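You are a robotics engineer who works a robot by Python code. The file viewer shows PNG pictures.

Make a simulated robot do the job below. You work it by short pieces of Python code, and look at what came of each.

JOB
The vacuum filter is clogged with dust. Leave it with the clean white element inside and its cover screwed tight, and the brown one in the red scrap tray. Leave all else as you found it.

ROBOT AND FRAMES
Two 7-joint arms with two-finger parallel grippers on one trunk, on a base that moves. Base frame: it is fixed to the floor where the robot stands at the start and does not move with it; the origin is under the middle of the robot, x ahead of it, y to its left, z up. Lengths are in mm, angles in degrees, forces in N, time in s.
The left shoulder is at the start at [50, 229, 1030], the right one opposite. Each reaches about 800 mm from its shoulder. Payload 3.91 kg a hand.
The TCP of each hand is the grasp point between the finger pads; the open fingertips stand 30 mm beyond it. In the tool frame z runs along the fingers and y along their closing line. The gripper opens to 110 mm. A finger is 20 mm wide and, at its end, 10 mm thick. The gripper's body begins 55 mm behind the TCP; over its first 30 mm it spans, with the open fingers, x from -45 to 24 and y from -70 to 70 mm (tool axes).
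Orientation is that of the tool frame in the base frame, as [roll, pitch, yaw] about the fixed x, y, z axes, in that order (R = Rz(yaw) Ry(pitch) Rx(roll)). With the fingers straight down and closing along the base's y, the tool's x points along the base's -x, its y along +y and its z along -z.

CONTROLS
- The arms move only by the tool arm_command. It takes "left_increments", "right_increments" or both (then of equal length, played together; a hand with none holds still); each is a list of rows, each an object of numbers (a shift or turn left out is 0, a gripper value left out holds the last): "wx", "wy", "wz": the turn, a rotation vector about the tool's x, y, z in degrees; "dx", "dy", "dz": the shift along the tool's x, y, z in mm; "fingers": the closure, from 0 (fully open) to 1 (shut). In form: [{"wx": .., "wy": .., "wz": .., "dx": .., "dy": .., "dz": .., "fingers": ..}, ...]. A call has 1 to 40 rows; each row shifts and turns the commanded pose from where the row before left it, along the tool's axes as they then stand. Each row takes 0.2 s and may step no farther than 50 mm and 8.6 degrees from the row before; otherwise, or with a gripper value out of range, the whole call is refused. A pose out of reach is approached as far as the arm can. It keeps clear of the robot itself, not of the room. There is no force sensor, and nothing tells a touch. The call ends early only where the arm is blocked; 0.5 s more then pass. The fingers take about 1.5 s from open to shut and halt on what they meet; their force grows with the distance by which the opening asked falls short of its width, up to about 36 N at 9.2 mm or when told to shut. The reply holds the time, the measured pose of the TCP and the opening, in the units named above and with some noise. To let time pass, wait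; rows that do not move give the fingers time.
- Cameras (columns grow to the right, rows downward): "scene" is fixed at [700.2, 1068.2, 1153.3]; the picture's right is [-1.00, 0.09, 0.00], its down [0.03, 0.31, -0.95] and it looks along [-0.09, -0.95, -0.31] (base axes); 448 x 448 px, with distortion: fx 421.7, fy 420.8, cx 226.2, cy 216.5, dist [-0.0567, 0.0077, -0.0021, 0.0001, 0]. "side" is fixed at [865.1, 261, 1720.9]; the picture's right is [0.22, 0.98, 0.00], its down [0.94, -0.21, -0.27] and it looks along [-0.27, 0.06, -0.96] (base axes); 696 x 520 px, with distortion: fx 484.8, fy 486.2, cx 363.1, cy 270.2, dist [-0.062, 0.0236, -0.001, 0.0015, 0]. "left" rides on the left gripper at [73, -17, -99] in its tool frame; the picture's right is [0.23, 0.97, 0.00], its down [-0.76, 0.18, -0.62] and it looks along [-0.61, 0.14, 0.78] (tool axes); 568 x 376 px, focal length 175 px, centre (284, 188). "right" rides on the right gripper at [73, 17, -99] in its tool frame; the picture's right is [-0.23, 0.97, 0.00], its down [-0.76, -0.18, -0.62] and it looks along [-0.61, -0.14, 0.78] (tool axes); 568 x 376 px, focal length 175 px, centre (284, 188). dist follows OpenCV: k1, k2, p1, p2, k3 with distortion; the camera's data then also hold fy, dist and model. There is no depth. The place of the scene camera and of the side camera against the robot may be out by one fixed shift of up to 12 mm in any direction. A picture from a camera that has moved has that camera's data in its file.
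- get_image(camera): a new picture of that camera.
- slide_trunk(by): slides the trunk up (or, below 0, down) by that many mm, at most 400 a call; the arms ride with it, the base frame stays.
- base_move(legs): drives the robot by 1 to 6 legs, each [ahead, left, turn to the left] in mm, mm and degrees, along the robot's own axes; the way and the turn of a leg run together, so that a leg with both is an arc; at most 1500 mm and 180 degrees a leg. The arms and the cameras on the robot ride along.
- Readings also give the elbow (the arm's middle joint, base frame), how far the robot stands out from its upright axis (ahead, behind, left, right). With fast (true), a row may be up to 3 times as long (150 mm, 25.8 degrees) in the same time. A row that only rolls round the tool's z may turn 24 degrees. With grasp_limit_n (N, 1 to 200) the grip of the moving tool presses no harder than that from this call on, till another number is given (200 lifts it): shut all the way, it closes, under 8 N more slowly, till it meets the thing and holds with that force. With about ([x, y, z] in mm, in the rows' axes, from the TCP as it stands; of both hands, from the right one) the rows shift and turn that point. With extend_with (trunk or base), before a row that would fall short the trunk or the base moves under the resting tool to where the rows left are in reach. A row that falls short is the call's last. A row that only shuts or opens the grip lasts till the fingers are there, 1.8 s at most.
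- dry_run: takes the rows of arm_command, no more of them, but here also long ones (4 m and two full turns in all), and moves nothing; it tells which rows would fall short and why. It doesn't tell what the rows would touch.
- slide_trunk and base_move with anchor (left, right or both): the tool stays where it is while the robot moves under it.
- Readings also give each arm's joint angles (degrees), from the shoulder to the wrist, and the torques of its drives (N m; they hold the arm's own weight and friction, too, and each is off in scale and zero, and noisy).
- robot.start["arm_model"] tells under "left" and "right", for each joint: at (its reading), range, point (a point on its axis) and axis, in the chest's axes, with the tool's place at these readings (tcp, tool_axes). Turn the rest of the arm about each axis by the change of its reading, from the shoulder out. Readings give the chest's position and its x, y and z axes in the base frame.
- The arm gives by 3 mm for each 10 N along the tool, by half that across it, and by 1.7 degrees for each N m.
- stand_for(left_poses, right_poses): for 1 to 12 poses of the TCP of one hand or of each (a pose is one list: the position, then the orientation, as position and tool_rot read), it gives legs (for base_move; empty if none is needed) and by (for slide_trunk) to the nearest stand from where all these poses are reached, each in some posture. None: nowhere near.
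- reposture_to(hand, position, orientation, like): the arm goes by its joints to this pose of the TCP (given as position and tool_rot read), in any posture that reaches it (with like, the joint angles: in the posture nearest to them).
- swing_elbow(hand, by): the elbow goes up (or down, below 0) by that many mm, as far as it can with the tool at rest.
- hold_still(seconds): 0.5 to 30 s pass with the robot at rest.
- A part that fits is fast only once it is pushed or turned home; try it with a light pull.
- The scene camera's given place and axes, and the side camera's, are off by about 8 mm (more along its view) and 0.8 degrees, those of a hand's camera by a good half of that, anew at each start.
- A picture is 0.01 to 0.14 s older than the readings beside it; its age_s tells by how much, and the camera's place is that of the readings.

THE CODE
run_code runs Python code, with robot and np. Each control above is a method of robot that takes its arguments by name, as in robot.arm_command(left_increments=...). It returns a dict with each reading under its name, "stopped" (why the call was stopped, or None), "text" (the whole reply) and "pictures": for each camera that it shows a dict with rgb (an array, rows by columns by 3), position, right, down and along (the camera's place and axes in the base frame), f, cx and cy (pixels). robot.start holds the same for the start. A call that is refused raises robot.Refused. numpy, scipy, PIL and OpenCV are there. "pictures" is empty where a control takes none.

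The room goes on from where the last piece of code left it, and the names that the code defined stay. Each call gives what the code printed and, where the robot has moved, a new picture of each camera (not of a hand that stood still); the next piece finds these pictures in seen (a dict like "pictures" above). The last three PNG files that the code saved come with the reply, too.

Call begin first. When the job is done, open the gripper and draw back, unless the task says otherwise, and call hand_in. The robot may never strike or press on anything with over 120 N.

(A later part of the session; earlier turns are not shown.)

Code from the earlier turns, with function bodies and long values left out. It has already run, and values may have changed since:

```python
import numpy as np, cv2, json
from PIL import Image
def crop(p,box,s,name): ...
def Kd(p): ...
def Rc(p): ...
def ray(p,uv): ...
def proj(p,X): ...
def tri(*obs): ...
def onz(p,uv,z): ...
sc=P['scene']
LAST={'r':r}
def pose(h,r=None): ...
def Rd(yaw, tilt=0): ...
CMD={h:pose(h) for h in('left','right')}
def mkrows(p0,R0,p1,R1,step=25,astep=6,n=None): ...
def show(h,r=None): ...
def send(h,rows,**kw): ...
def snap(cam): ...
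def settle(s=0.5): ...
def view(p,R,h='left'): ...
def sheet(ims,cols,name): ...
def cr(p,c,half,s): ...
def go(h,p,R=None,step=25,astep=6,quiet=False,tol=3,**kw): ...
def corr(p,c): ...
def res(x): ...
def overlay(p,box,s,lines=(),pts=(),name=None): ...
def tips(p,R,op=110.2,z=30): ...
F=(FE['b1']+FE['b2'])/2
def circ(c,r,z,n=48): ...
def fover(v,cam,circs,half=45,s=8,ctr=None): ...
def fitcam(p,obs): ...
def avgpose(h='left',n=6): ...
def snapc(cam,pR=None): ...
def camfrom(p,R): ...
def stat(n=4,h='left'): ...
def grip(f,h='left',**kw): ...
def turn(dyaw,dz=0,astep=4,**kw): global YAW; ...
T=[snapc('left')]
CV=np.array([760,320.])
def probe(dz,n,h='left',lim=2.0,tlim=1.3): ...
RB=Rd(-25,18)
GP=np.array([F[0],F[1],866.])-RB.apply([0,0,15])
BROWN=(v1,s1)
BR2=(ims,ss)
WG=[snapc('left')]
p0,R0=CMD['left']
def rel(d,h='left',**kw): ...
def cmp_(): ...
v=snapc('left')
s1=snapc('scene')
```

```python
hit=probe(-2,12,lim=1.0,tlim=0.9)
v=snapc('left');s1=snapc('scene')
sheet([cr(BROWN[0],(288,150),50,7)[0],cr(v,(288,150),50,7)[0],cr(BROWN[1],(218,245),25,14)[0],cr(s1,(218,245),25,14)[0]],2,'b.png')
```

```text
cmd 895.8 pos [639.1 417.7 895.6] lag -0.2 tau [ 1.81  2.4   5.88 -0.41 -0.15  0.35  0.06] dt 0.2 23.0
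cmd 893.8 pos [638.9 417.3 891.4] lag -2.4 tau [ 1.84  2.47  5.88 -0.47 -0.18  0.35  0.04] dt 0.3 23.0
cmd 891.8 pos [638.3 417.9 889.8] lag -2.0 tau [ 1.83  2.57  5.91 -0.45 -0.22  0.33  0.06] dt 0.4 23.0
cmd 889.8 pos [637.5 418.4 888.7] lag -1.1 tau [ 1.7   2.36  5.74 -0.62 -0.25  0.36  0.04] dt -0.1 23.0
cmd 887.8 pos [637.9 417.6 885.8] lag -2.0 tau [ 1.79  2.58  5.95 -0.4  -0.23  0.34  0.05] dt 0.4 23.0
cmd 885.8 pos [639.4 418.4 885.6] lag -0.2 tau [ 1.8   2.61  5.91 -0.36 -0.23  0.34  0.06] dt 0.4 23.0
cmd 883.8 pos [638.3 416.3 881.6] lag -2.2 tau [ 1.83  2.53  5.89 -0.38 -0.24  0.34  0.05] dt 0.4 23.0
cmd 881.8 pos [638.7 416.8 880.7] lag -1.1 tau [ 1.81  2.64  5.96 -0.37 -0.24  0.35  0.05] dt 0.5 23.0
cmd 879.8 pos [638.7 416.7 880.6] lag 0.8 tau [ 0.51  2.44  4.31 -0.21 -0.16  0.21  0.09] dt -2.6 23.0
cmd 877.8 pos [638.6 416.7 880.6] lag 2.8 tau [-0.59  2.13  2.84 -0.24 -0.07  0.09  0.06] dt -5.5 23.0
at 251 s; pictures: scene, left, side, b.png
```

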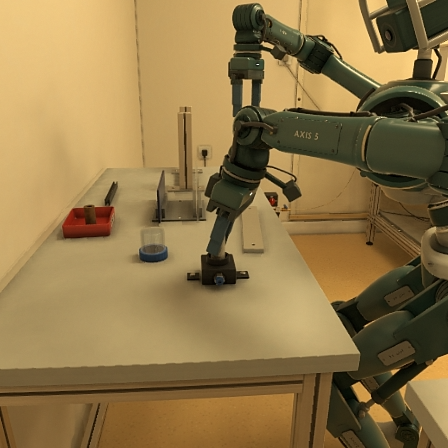

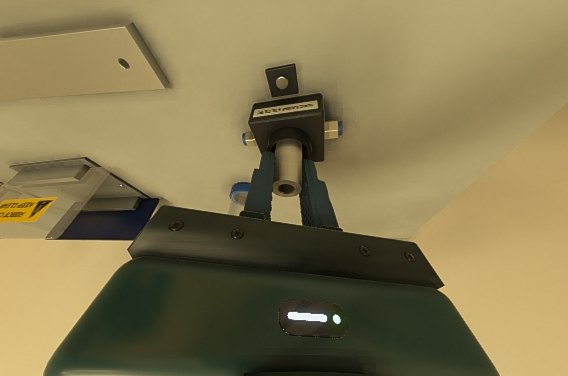

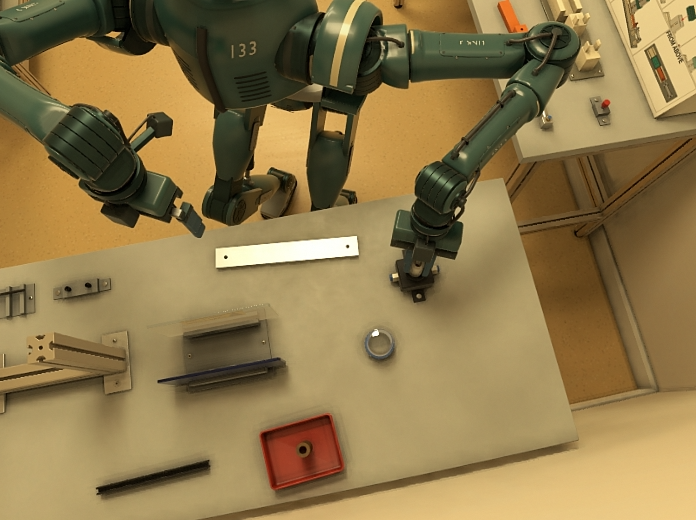

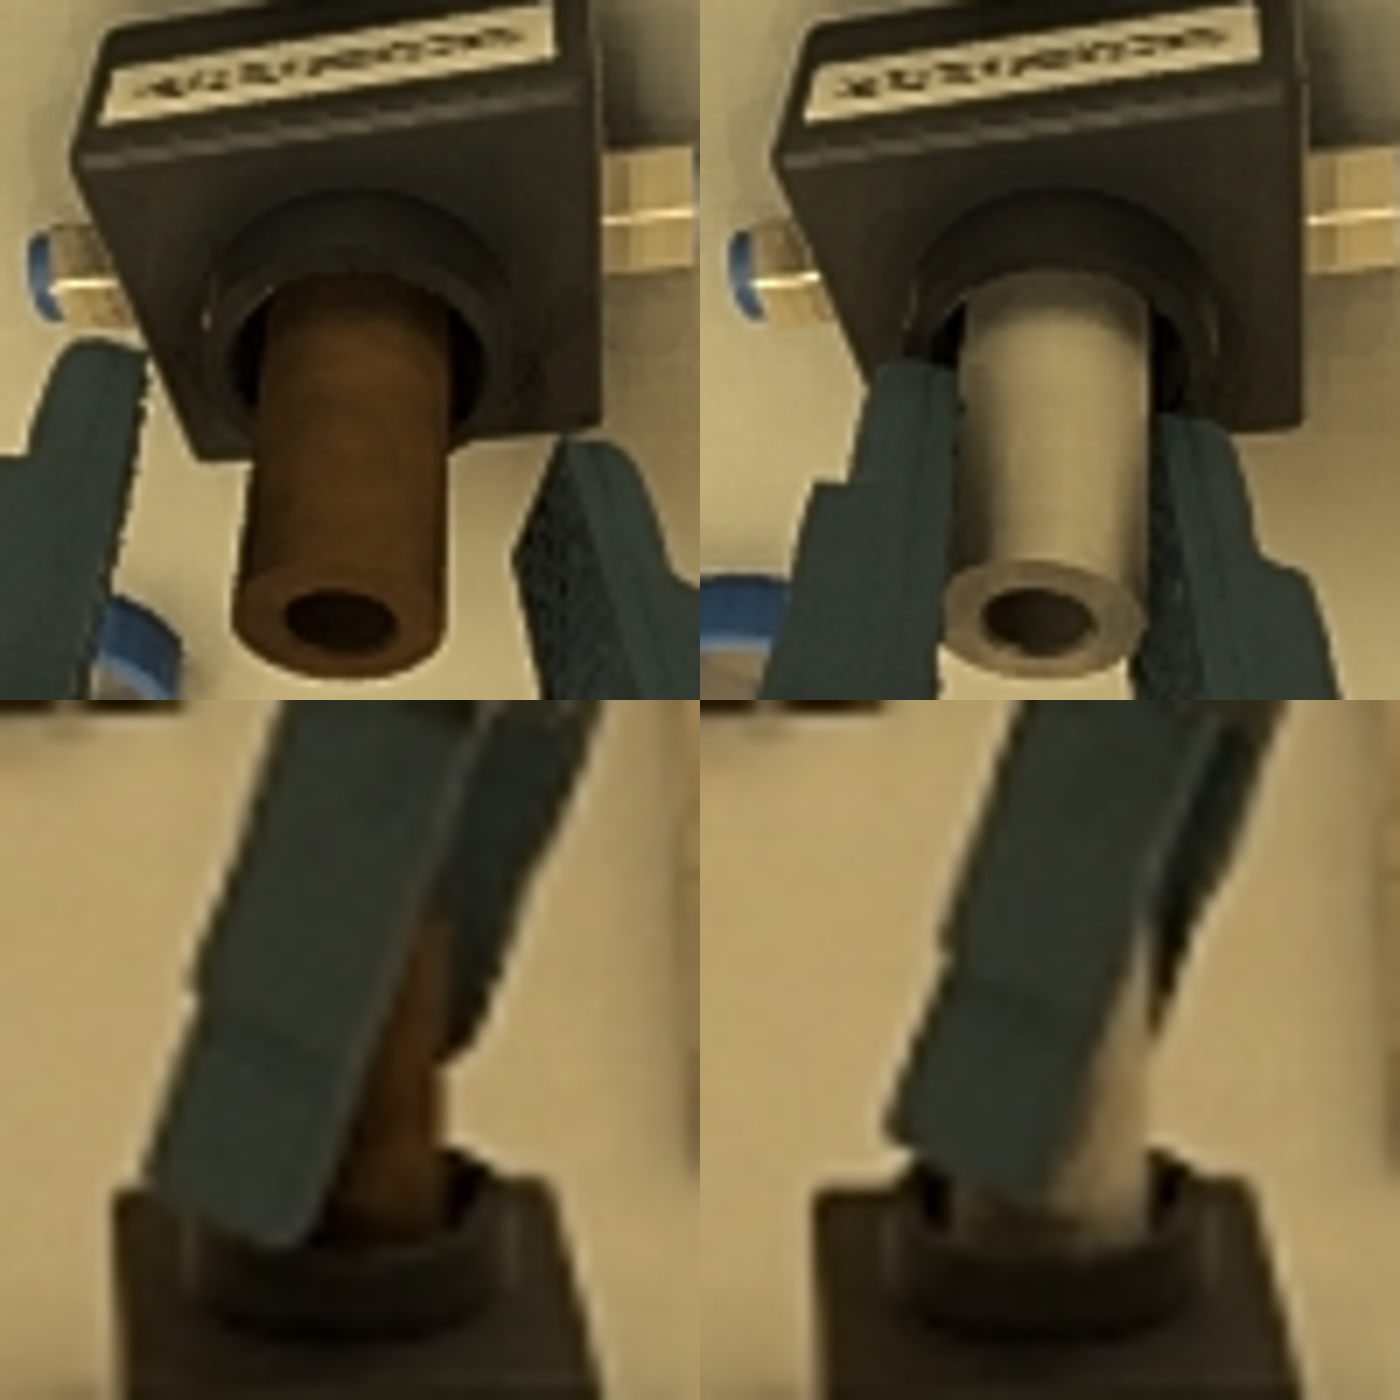

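```python
rel([0,0,3],quiet=True)
grip(0.55)
CMD['left']=pose('left')
go('left',GP+[0,0,90],RB,step=10,tol=4)
s1=snapc('scene')
sheet([cr(sc,(218,250),30,10)[0],cr(s1,(218,250),30,10)[0]],2,'a.png')
grip(0.25)
R30=Rd(30)
r=robot.reposture_to(hand='left',position=[740,340,975],orientation=[float(a) for a in R30.as_euler('xyz',degrees=True)],like=[10,115,-10,95,118,-85,70]);LAST['r']=r;show('left');print(r['left_elbow'])
CMD['left']=(np.array([740,340,975.]),R30)
go('left',[CV[0],CV[1],900],R30,tol=4)
v=snapc('left')
C=[(circ(CV,27.5,801),'red'),(circ(CV,27.5,818),'red')]
Image.fromarray(fover(v,v,C,half=50,s=7,ctr=[CV[0],CV[1],830])).save('b.png')
```

```text
t 254.1 left [640.8, 416.9, 970.8] [-179.7, 18.0, 155.0] open 49.8 q [83.2, 104.9, -58.1, 128.6, 98.7, -92.8, 30.4] tau [2.17, 0.76, 5.89, -1.58, -0.11, 0.2, 0.04] 
   err [ 1.9 -0.7  0.5] [-0.26  0.12 -0.09]
t 259.0 left [738.9, 340.1, 974.7] [-179.9, 0.0, -150.4] open 82.9 q [-21.7, 128.5, 17.7, 94.5, 125.1, -79.7, 74.3] tau [9.0, 7.55, 5.87, -2.8, 0.01, 0.09, 0.04] 
[515.3, 540.3, 1204.6]
t 260.3 left [759.3, 319.5, 901.1] [180.0, 0.0, -149.8] open 82.9 q [-34.6, 130.1, 19.3, 93.1, 123.2, -69.1, 75.8] tau [10.69, 5.73, 5.41, -2.75, -0.09, 0.11, 0.03] 
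   err [-0.7 -0.5  1.1] [-0.  -0.   0.2]
at 260 s; pictures: scene, left, side, a.png, b.png
```

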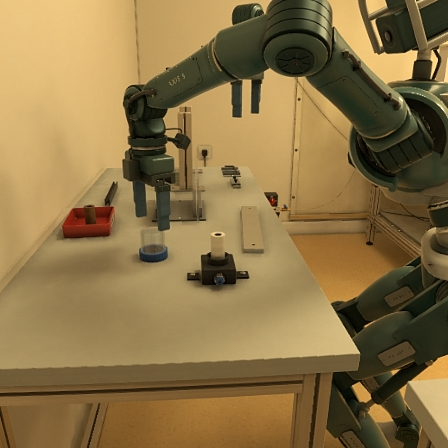

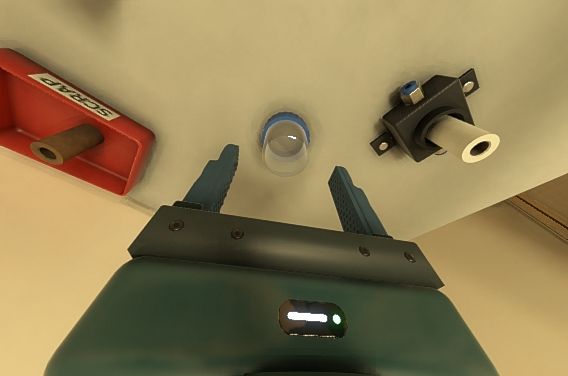

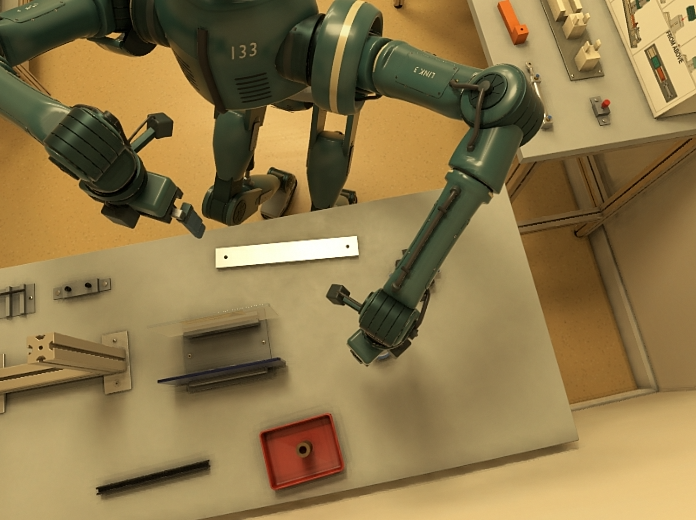

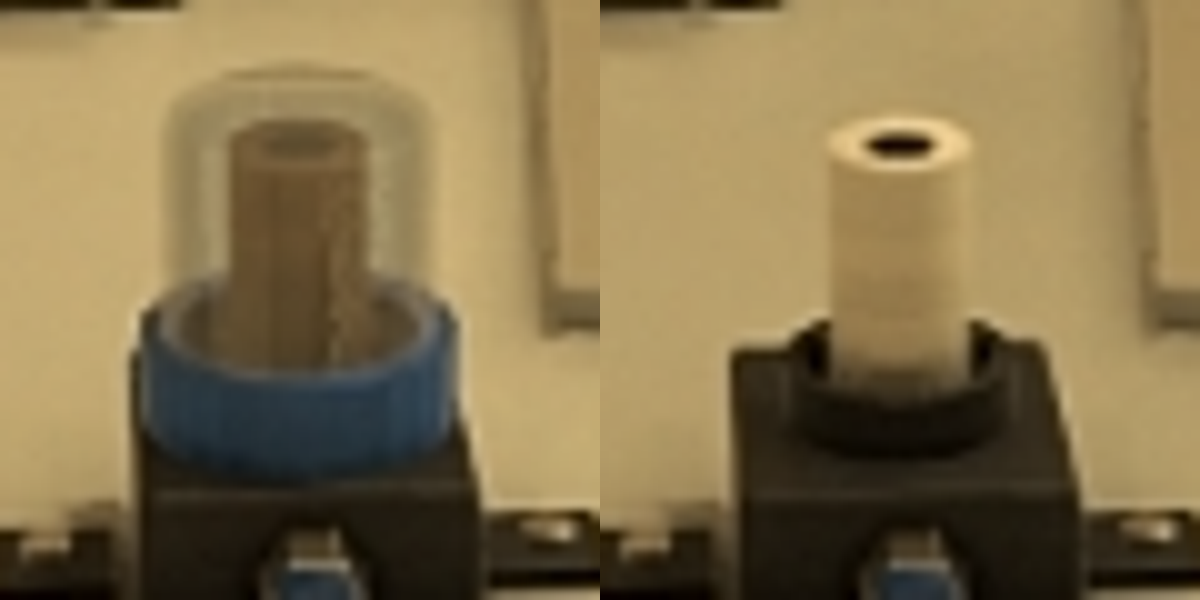

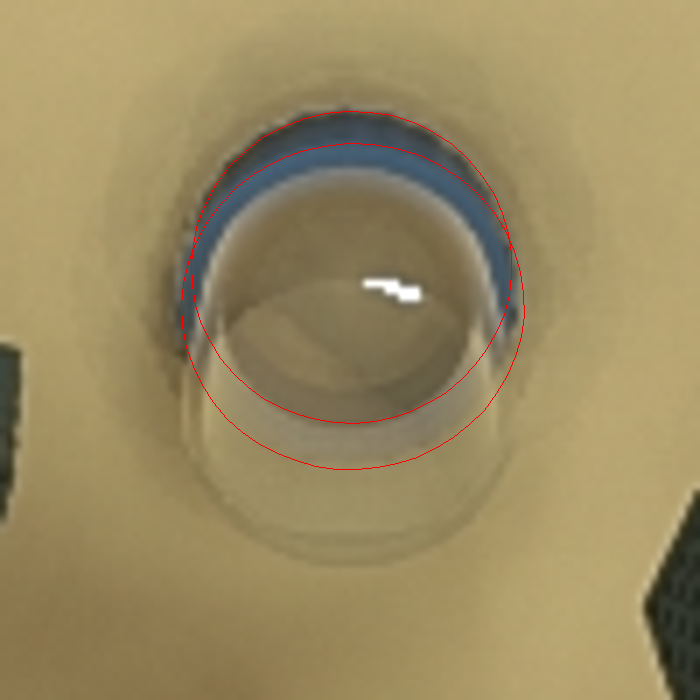

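```python
go('left',[CV[0]+0.3,CV[1],835],R30,step=10,tol=4)
v=snapc('left')
sheet([cr(T[0],(288,165),50,7)[0],cr(v,(288,165),50,7)[0]],2,'a.png')
```

```text
t 262.2 left [759.0, 320.4, 834.5] [-179.9, 0.0, -149.8] open 82.9 q [-42.8, 129.6, 18.7, 94.2, 119.8, -60.2, 77.5] tau [11.08, 5.32, 5.36, -2.26, -0.05, 0.07, 0.02] 
   err [-1.3  0.4 -0.5] [-0.09 -0.05  0.2 ]
at 262 s; pictures: scene, left, side, a.png
```

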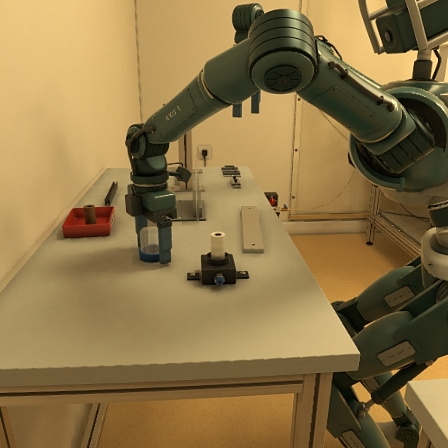

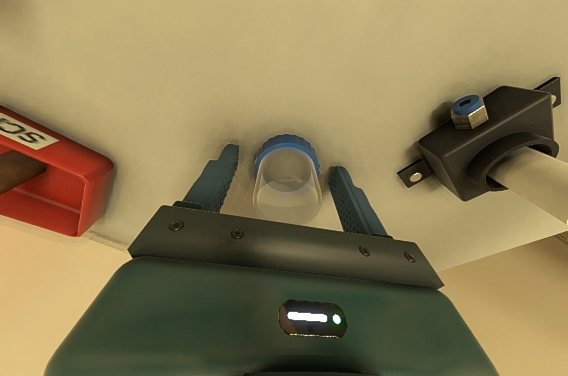

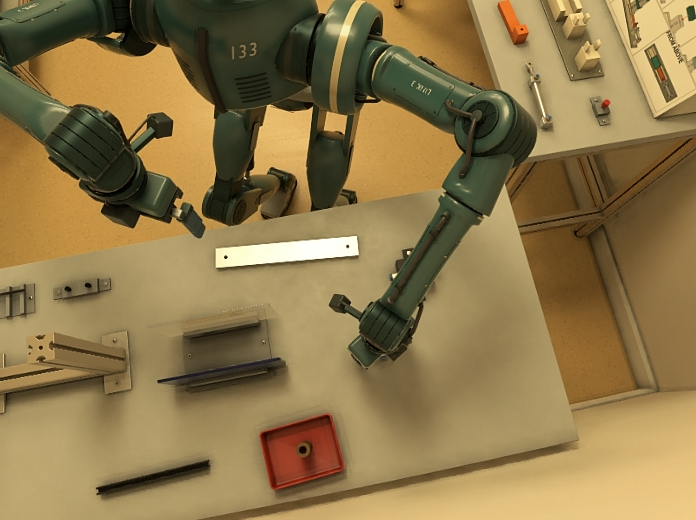

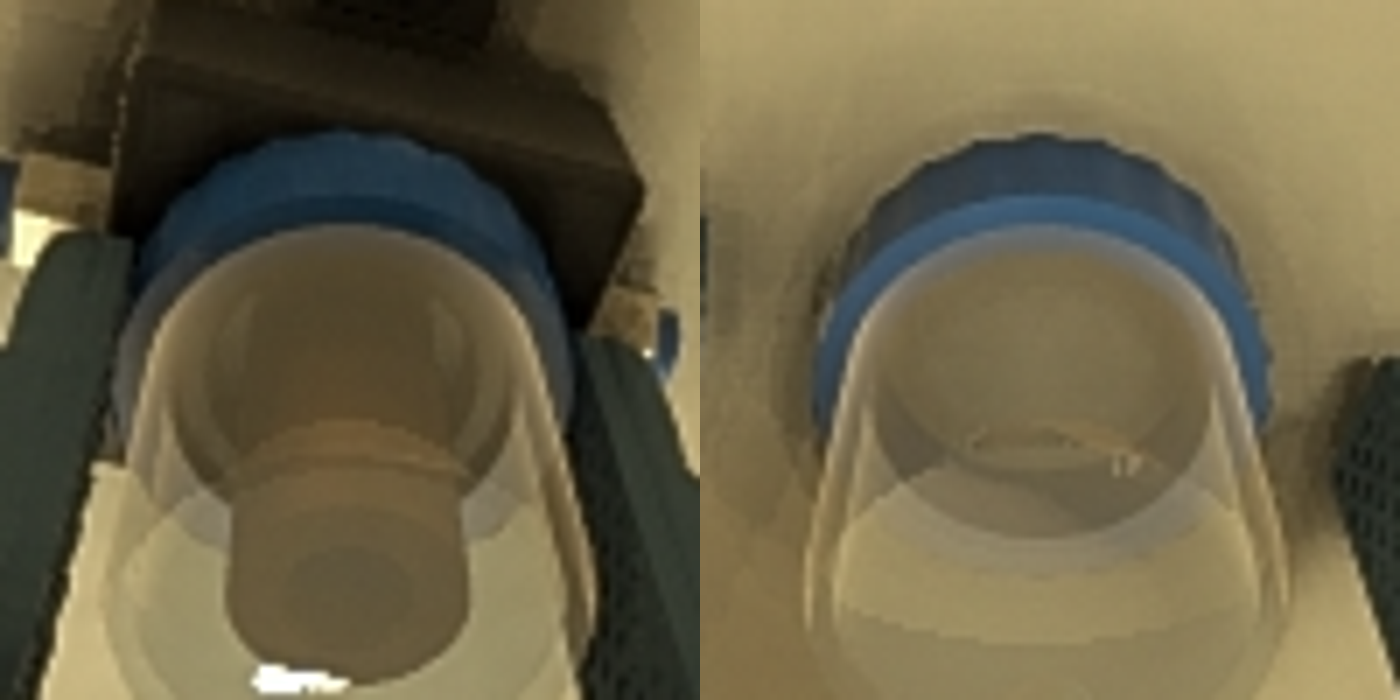

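```python
grip(1.0,grasp_limit_n=200);show('left')
go('left',[CV[0],CV[1],860],R30,step=6,tol=4)
go('left',[CV[0]-20,CV[1]+20,995],R30,step=20,tol=4)
R110=Rd(110)
r=robot.reposture_to(hand='left',position=[float(F[0]),float(F[1]),990],orientation=[float(a) for a in R110.as_euler('xyz',degrees=True)],like=[18.8,122,-12,115,121,-85,156]);LAST['r']=r;show('left');print(r['left_elbow'])
CMD['left']=(np.array([F[0],F[1],990.]),R110)
go('left',[F[0],F[1],922],R110,step=12,tol=4)
v=snapc('left');s1=snapc('scene')
C=[(circ(F,12,879),'yellow')]
sheet([fover(v,v,C,half=50,s=7,ctr=[F[0],F[1],880]),cr(s1,(218,235),35,10)[0]],2,'a.png')
```

```text
t 263.4 left [759.1, 320.4, 834.1] [-179.9, 0.0, -149.8] open 53.3 q [-42.9, 129.6, 18.7, 94.2, 119.8, -60.1, 77.6] tau [11.04, 5.87, 5.41, -2.45, 0.01, 0.01, 0.03] 
t 265.0 left [760.3, 320.0, 858.9] [-179.9, 0.0, -149.8] open 53.3 q [-39.6, 129.5, 18.9, 94.1, 120.8, -63.6, 77.0] tau [11.44, 5.51, 5.49, -2.74, -0.03, -0.01, 0.0] 
   err [ 0.3  0.  -1.1] [-0.09 -0.05  0.2 ]
t 266.9 left [739.3, 340.1, 994.3] [-179.9, 0.0, -149.8] open 53.3 q [-20.7, 128.7, 19.4, 92.8, 125.7, -83.0, 74.4] tau [8.8, 7.8, 5.9, -3.43, 0.06, 0.02, 0.01] 
   err [-0.7  0.1 -0.7] [-0.09 -0.05  0.2 ]
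t 269.1 left [643.9, 416.0, 990.3] [-179.8, 0.0, -70.2] open 53.3 q [18.0, 122.6, -10.3, 115.5, 122.1, -85.6, 155.8] tau [4.27, 8.37, 6.13, -2.99, 0.1, -0.03, -0.03] 
[422.7, 615.5, 1190.0]
t 270.7 left [643.2, 415.9, 922.0] [-179.8, 0.0, -70.2] open 53.3 q [16.8, 118.7, -18.5, 120.7, 114.0, -76.8, 158.7] tau [4.97, 8.35, 5.72, -2.04, -0.04, 0.09, 0.0] 
   err [0.1 0.2 0. ] [ 0.07 -0.19 -0.2 ]
at 271 s; pictures: scene, left, side, a.png
```

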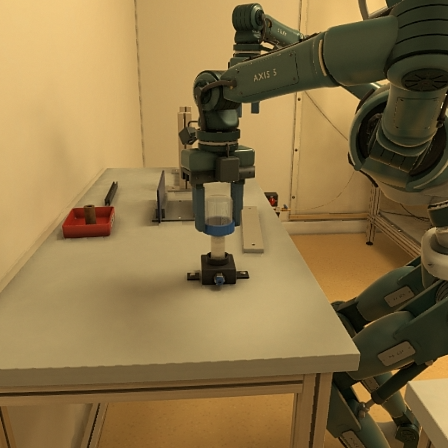

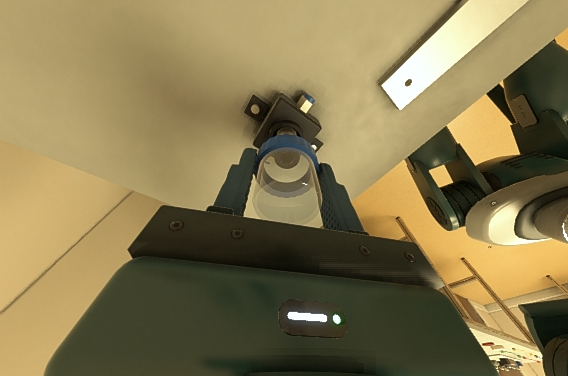

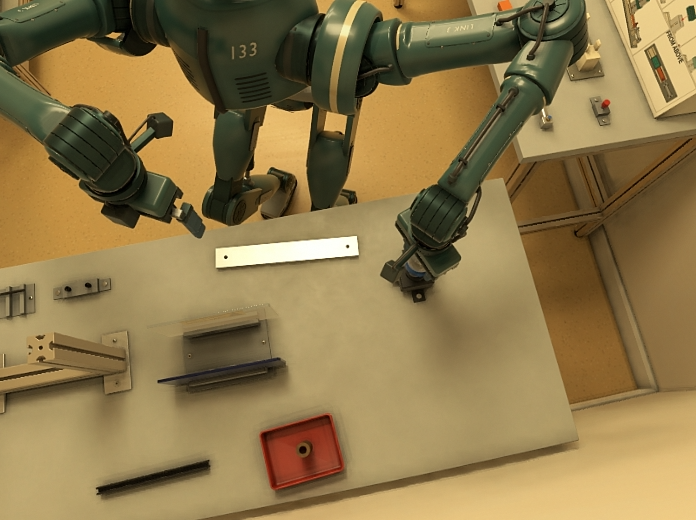

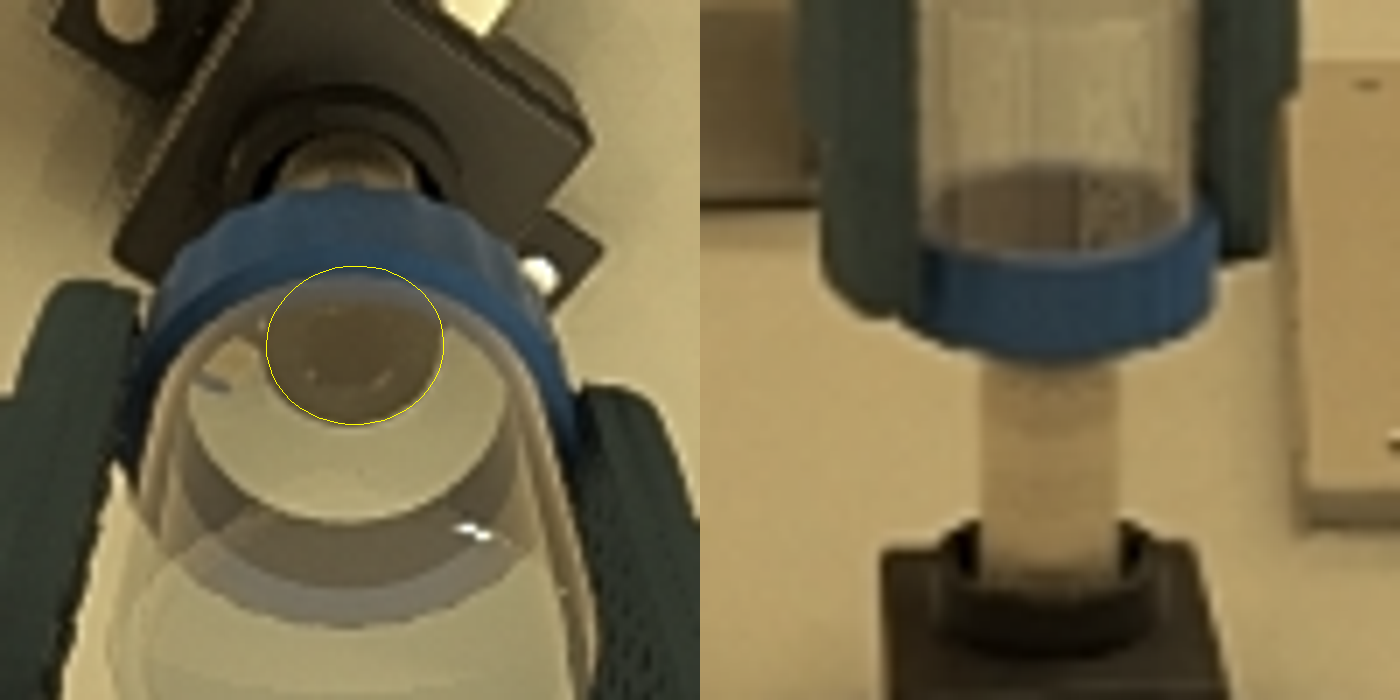

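```python
go('left',[F[0],F[1],880],R110,step=5,tol=4)
v=snapc('left');s1=snapc('scene')
hit=probe(-1.5,10,lim=1.0,tlim=0.9)
v2=snapc('left');s2=snapc('scene')
sheet([cr(v,(288,165),60,5)[0],cr(v2,(288,165),60,5)[0],cr(s1,(218,250),30,10)[0],cr(s2,(218,250),30,10)[0]],2,'a.png')
```

```text
t 272.9 left [644.0, 414.3, 879.7] [-179.8, 0.0, -70.3] open 53.3 q [14.0, 115.9, -22.2, 122.5, 108.3, -71.4, 160.9] tau [5.1, 8.85, 5.85, -1.53, 0.01, 0.06, 0.03] 
   err [ 0.9 -1.4 -0.3] [ 0.07 -0.19 -0.3 ]
cmd 878.5 pos [643.3 416.2 878.8] lag 0.3 tau [ 4.35  8.41  5.72 -1.51 -0.09  0.14  0.07] dt -1.3 53.3
cmd 877.0 pos [644.2 416.5 876.8] lag -0.2 tau [ 4.26  8.35  5.82 -1.66 -0.11  0.14  0.07] dt -1.4 53.3
cmd 875.5 pos [643.1 415.9 875.8] lag 0.3 tau [ 4.57  8.51  5.81 -1.69  0.01  0.07  0.01] dt -0.9 53.3
cmd 874.0 pos [643.1 415.9 875.8] lag 1.8 tau [ 4.35  7.73  4.82 -1.5  -0.12  0.22  0.01] dt -2.9 53.3
at 275 s; pictures: scene, left, side, a.png
```

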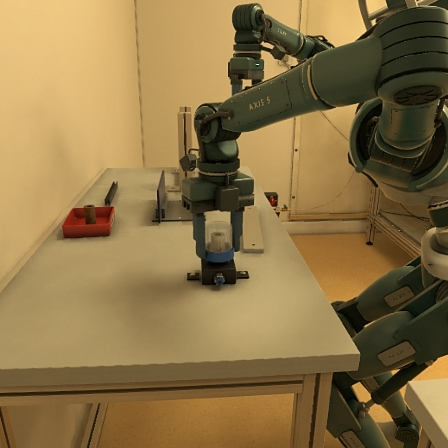

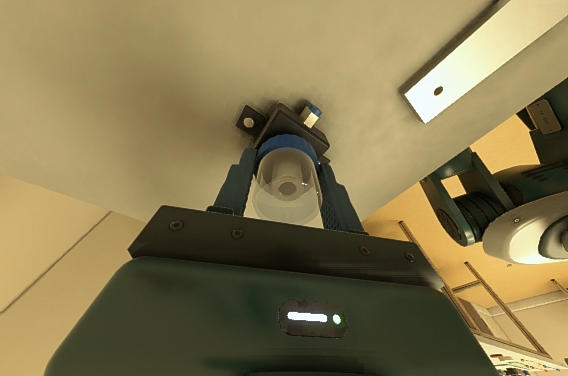

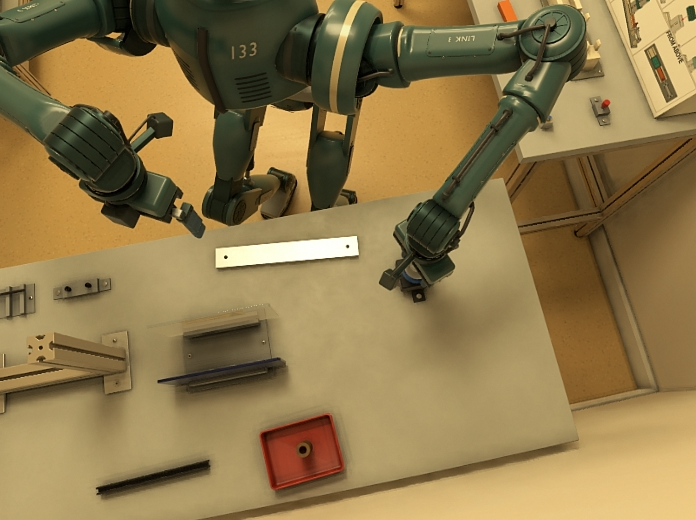

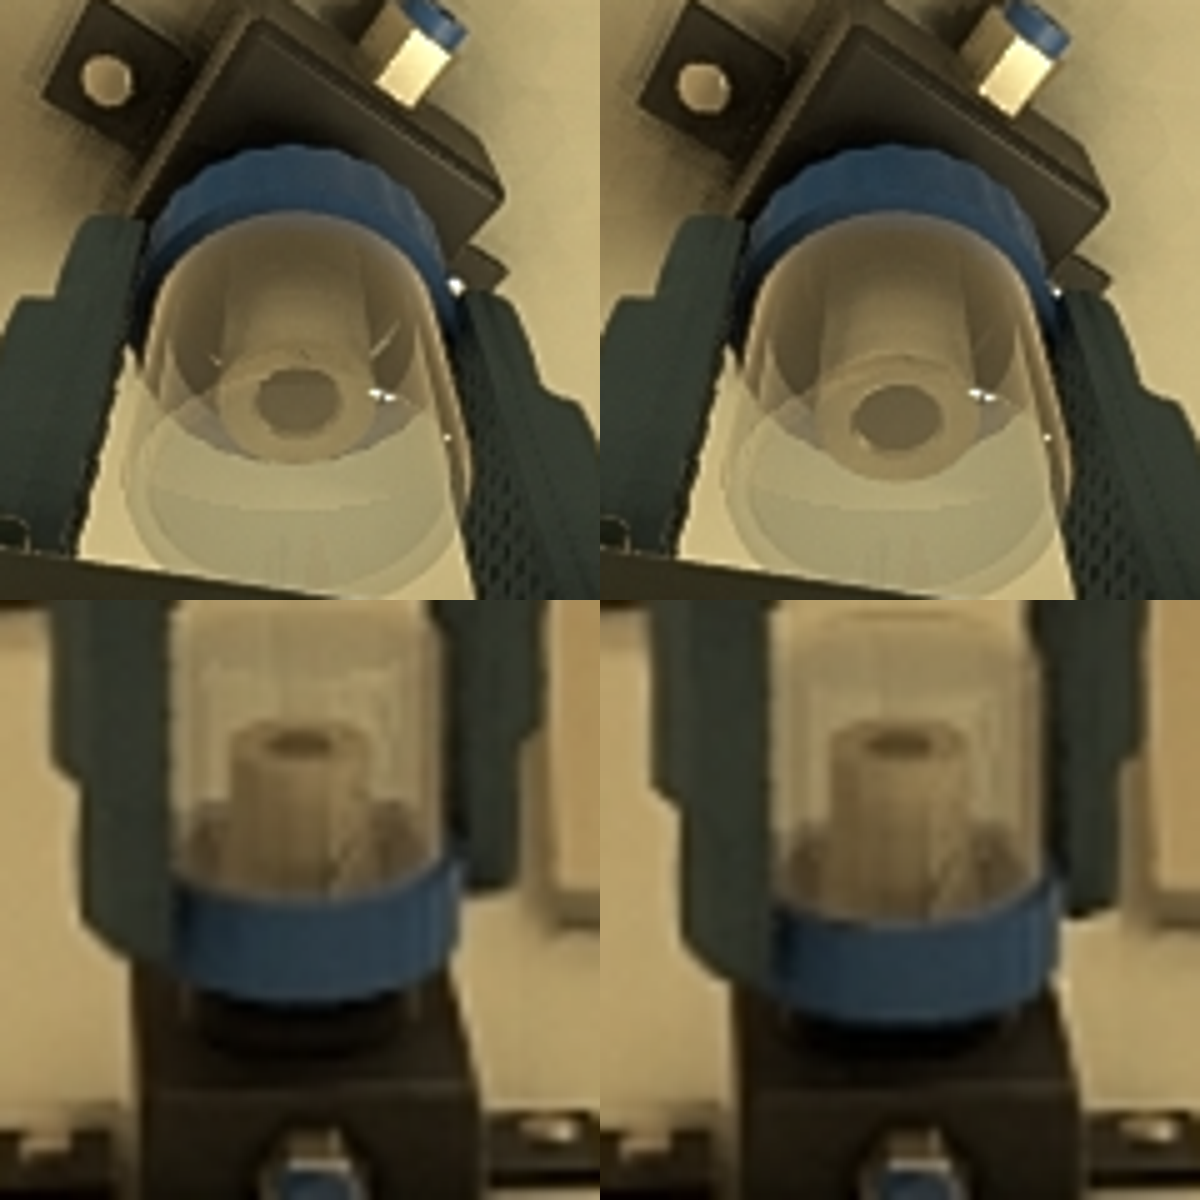

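```python
base=CMD['left'][0].copy()
for rad,n in ((0.7,6),(1.3,8)):
    done=False
    for k in range(n):
        a=2*np.pi*k/n
        p0,R0=CMD['left'];p1=base+[rad*np.cos(a),rad*np.sin(a),0]
        r=send('left',mkrows(p0,R0,p1,R0));CMD['left']=(p1,R0)
        print((p1-base).round(1),r['left_position'],r['left_tool_rot'],r['left_joint torques'])
        if r['left_position'][2]<874.4: done=True;break
    if done:break
```

```text
[0.7 0.  0. ] [643.2, 415.9, 875.7] [-179.8, -0.1, -70.3] [3.41, 7.64, 5.24, -1.9, -0.15, 0.28, 0.01]
[0.4 0.6 0. ] [644.1, 414.6, 872.3] [-179.8, 0.0, -70.3] [4.42, 8.96, 5.95, -1.56, -0.08, 0.07, 0.05]
at 275 s; pictures: scene, side
```

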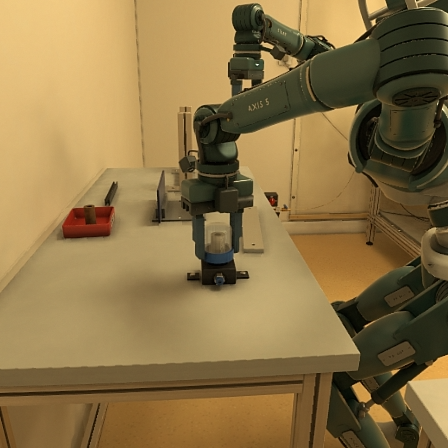

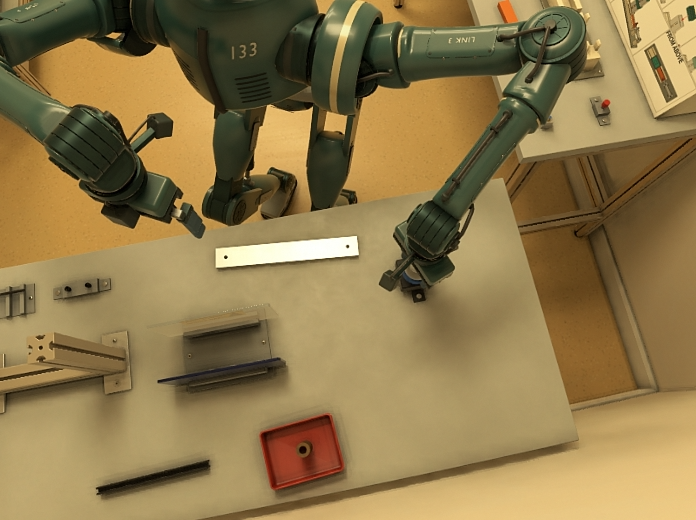

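```python
hit=probe(-1.2,7,lim=1.0,tlim=0.9)
v2=snapc('left');s2=snapc('scene')
sheet([cr(v2,(288,165),60,5)[0],cr(s2,(218,250),30,10)[0]],2,'a.png')
```

```text
cmd 872.8 pos [644.2 414.6 872.2] lag -0.6 tau [ 4.8   9.2   5.89 -1.71 -0.04  0.04  0.03] dt 0.6 53.3
cmd 871.6 pos [644.2 415.3 872.7] lag 1.1 tau [ 3.98  9.4   5.19 -2.02 -0.62 -0.24  0.06] dt -0.8 53.3
cmd 870.4 pos [643.7 415.4 871.9] lag 1.5 tau [ 4.07  9.4   5.51 -2.37 -0.69 -0.52  0.05] dt -0.4 53.3
cmd 869.2 pos [643.7 415.4 871.9] lag 2.7 tau [ 2.86  8.13  4.33 -1.93 -0.53 -0.21  0.03] dt -4.0 53.3
at 277 s; pictures: scene, side, a.png
```

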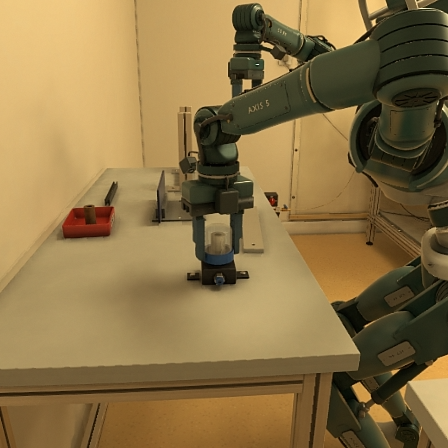

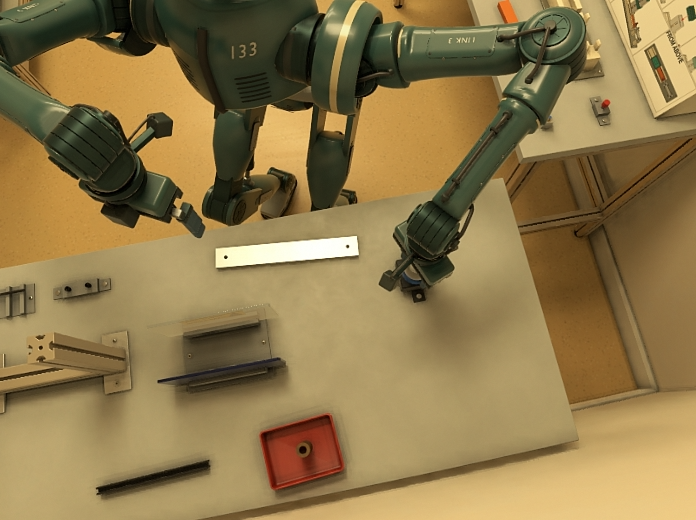

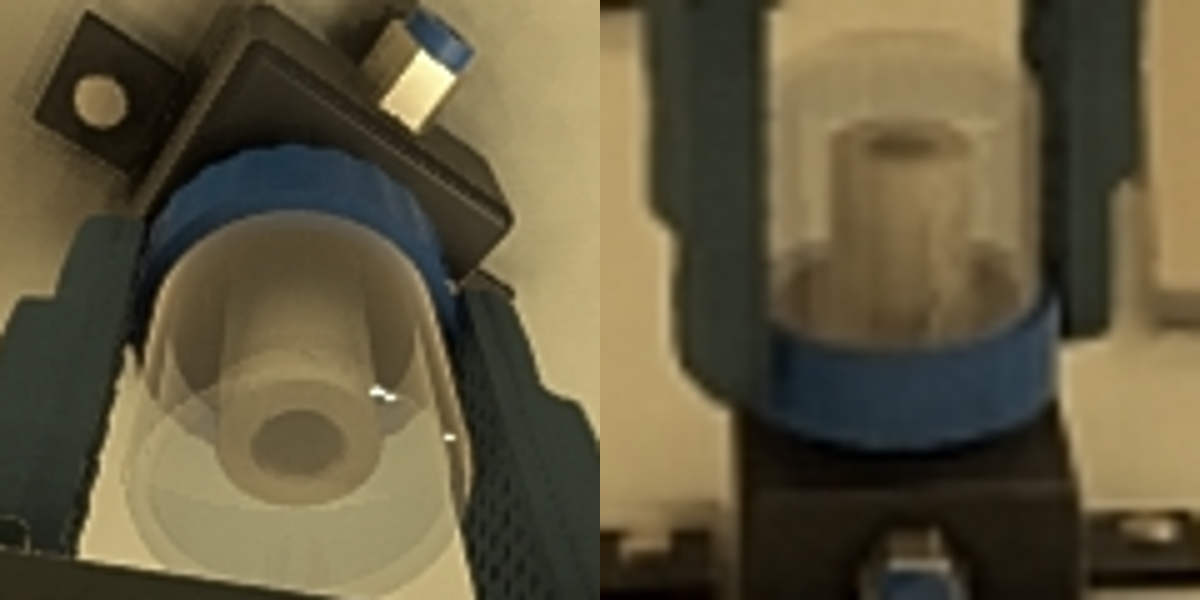

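```python
YAW=110;TOT=0
def screw(n,step=30,lim=0.2):
    global TOT
    for k in range(n):
        r=turn(-step,dz=-2*step/360);TOT+=step
        if r['stopped'] or abs(r['left_joint torques'][6])>lim: print('TORQUE/STOP');return True
    return False
turn(0,dz=0.5)
screw(10);print(TOT)
v2=snapc('left');s3=snapc('scene')
sheet([cr(s2,(218,250),30,10)[0],cr(s3,(218,250),30,10)[0]],2,'a.png')
```

```text
yaw 110 pos [643.7 415.4 871.9] dev [ 0.3 -0.9  2.2] [-0.1 -0.1 -0.4] open 53.3 tau [4.59, 9.54, 4.87, -1.73, -0.38, -0.34, 0.04] q7 161.3 
yaw 80 pos [643.4 415.4 871.7] dev [-0.  -0.9  2.2] [-0.3 -0.   0.1] open 53.3 tau [4.27, 8.47, 4.69, -1.91, -0.39, -0.29, -0.03] q7 132.4 
yaw 50 pos [642.7 415.6 870. ] dev [-0.7 -0.7  0.6] [-0.2  0.1  0.3] open 53.3 tau [4.62, 8.75, 5.2, -2.52, -0.86, -0.09, -0.05] q7 103.1 
yaw 20 pos [642.5 415.9 869.8] dev [-0.9 -0.4  0.6] [-0.2  0.2  0.2] open 53.3 tau [4.31, 8.59, 4.99, -2.31, -0.81, -0.21, -0.05] q7 73.3 
yaw -10 pos [642.1 415.1 870.5] dev [-1.3 -1.2  1.5] [ 0.   0.2 -0.2] open 53.3 tau [4.38, 8.45, 5.18, -2.2, -0.76, -0.12, -0.01] q7 43.5 
yaw -40 pos [642.3 415.4 870.4] dev [-1.1 -0.9  1.5] [-0.   0.1  0.2] open 53.3 tau [5.11, 8.15, 6.25, -1.96, -0.5, 0.17, -0.03] q7 14.1 
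yaw -70 pos [642.5 415.6 870.2] dev [-0.9 -0.7  1.5] [0.1 0.3 0.3] open 53.3 tau [4.23, 7.87, 5.23, -0.87, 0.02, -0.04, -0.04] q7 -15.6 
yaw -100 pos [643.9 416.  869.7] dev [ 0.5 -0.3  1.2] [0.2 0.1 0.2] open 53.3 tau [4.91, 7.92, 6.14, -0.98, -0.02, -0.08, -0.05] q7 -45.5 
yaw -130 pos [644.2 415.8 869.6] dev [ 0.8 -0.5  1.2] [ 0.2 -0.1  0.2] open 53.3 tau [4.89, 7.92, 6.02, -0.93, -0.05, -0.05, -0.03] q7 -75.2 
yaw -160 pos [644.4 415.6 869.4] dev [ 1.  -0.7  1.2] [ 0.2 -0.  -0.1] open 53.3 tau [4.49, 8.58, 5.54, -0.12, 0.47, -0.38, -0.05] q7 -105.3 
yaw -190 pos [643.8 414.8 868.7] dev [ 0.4 -1.5  0.7] [-0.1 -0.4  0.1] open 53.3 tau [3.98, 8.55, 5.22, -0.58, 0.02, -1.03, -0.04] q7 -135.2 
300
at 297 s; pictures: scene, left, side, a.png
```

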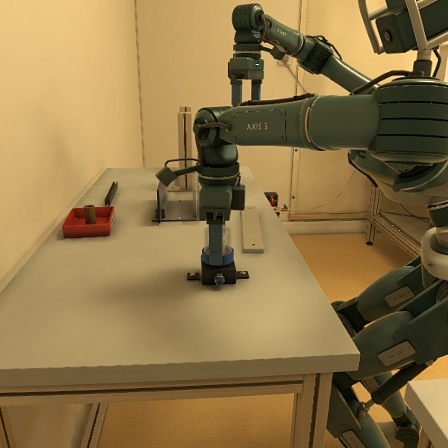

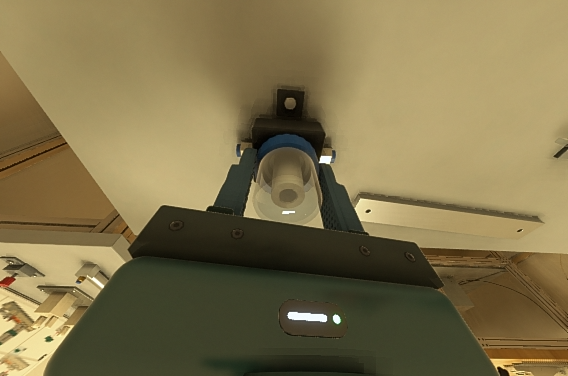

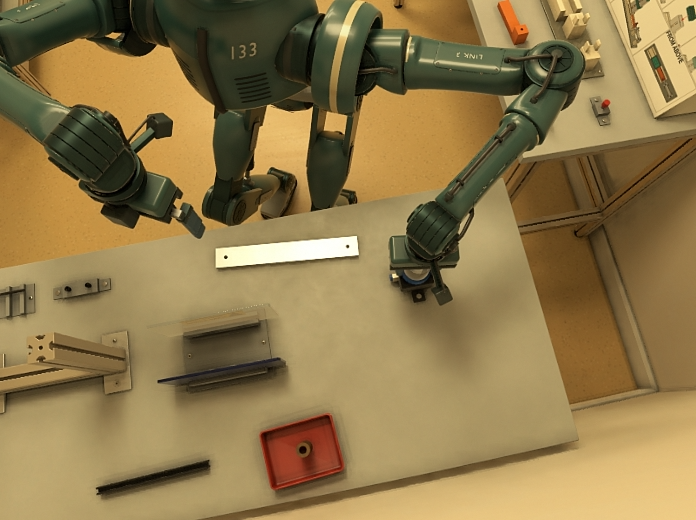

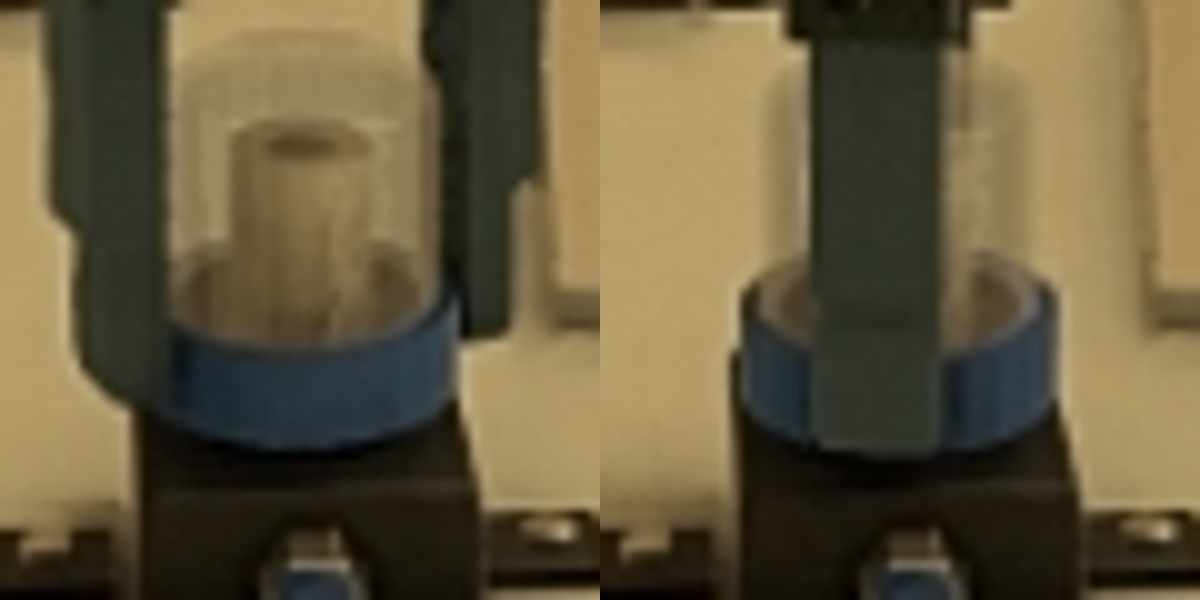

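```python
z0=pose('left')[0][2]
turn(0,dz=4);z1=pose('left')[0][2]
turn(0,dz=-3.5)
print('rise',z1-z0)
def regrip(z):
    global YAW
    grip(0.35)
    turn(150,astep=8);turn(150,astep=8)
    CMD['left']=pose('left')
    go('left',[F[0]+0.1,F[1],z],Rd(YAW),tol=4)
    grip(1.0);stat(1)
if z1-z0<1.5:
    regrip(868)
    screw(10);print(TOT)
```

```text
yaw -190 pos [643.8 414.8 868.8] dev [ 0.4 -1.5 -3.2] [-0.2 -0.3 -0.1] open 53.3 tau [6.31, 10.74, 7.64, -0.77, 0.09, -0.89, 0.04] q7 -135.3 
yaw -190 pos [643.8 414.8 868.7] dev [ 0.4 -1.5  0.2] [-0.2 -0.4 -0.1] open 53.3 tau [4.24, 9.14, 5.78, -0.7, 0.21, -0.9, -0.02] q7 -135.3 
rise 0.09999999999990905
yaw -40 pos [642.2 416.1 870.7] dev [-1.2 -0.2  2.2] [ 0.1 -0.1 -0. ] open 71.5 tau [4.04, 8.91, 6.41, -1.1, 0.06, 0.08, 0.02] q7 14.0 
yaw 110 pos [642.1 415.7 870.4] dev [-1.3 -0.6  1.9] [0.1 0.  0.1] open 71.5 tau [4.32, 9.19, 6.0, -1.66, 0.07, 0.12, 0.04] q7 162.0 
t 307.3 left [645.1, 416.8, 867.9] [179.9, 0.1, -70.0] open 71.5 q [13.1, 113.9, -22.9, 122.2, 106.0, -71.1, 161.9] tau [4.39, 8.45, 6.17, -1.7, -0.07, 0.0, -0.03] 
   err [ 1.9  1.1 -0.1] [0.06 0.13 0.  ]
pos [643.5 416.9 866.6] dev [ 0.3  1.2 -1.4] [-0.2   0.25 -0.1 ] open 53.3 tau [ 5.    9.52  5.82 -2.86 -0.75  0.04  0.03] q7 161.6
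yaw 80 pos [643.5 416.9 866.5] dev [ 0.3  1.2 -1.3] [-0.1  0.1 -0.3] open 53.3 tau [5.1, 9.32, 5.24, -2.6, -0.67, -0.08, -0.02] q7 132.3 
yaw 50 pos [643.5 416.9 866.3] dev [ 0.3  1.2 -1.4] [0.1 0.2 0.1] open 53.3 tau [5.0, 9.51, 5.89, -2.46, -0.66, -0.06, -0.03] q7 103.3 
yaw 20 pos [643.5 416.8 866.1] dev [ 0.3  1.1 -1.4] [ 0.   0.2 -0.4] open 53.3 tau [5.31, 9.2, 5.94, -2.43, -0.73, -0.11, -0.03] q7 73.2 
yaw -10 pos [642.8 415.6 867.9] dev [-0.4 -0.1  0.6] [0.2 0.2 0.1] open 53.3 tau [5.9, 8.78, 7.33, -2.23, -0.56, 0.19, -0.04] q7 44.1 
yaw -40 pos [642.7 415.6 867.7] dev [-0.5 -0.1  0.5] [ 0.1  0.1 -0. ] open 53.3 tau [5.46, 9.58, 7.3, -1.98, -0.55, 0.36, -0.02] q7 14.2 
yaw -70 pos [642.7 415.6 867.6] dev [-0.5 -0.1  0.6] [ 0.2 -0.  -0.5] open 53.3 tau [5.61, 9.57, 6.9, -2.29, -0.77, 0.03, -0.03] q7 -16.0 
yaw -100 pos [642.7 415.7 867.4] dev [-0.5  0.   0.6] [-0.  -0.2 -0.3] open 53.3 tau [5.91, 9.7, 6.97, -2.24, -1.02, 0.03, -0.01] q7 -45.7 
yaw -130 pos [643.4 415.8 866.1] dev [ 0.2  0.1 -0.6] [-0.1 -0.1 -0.4] open 53.3 tau [6.3, 9.65, 7.5, -2.56, -0.87, -0.17, -0.05] q7 -75.9 
yaw -160 pos [643.5 415.8 865.9] dev [ 0.3  0.1 -0.6] [-0.1  0.1 -0.4] open 53.3 tau [6.38, 9.72, 7.58, -2.42, -0.78, 0.15, -0.05] q7 -105.9 
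yaw -190 pos [643.5 415.8 865.8] dev [ 0.3  0.1 -0.5] [-0.2  0.2 -0.2] open 53.3 tau [6.17, 9.2, 7.67, -2.49, -0.76, -0.17, -0.05] q7 -135.6 
600
at 329 s; pictures: scene, left, side
```

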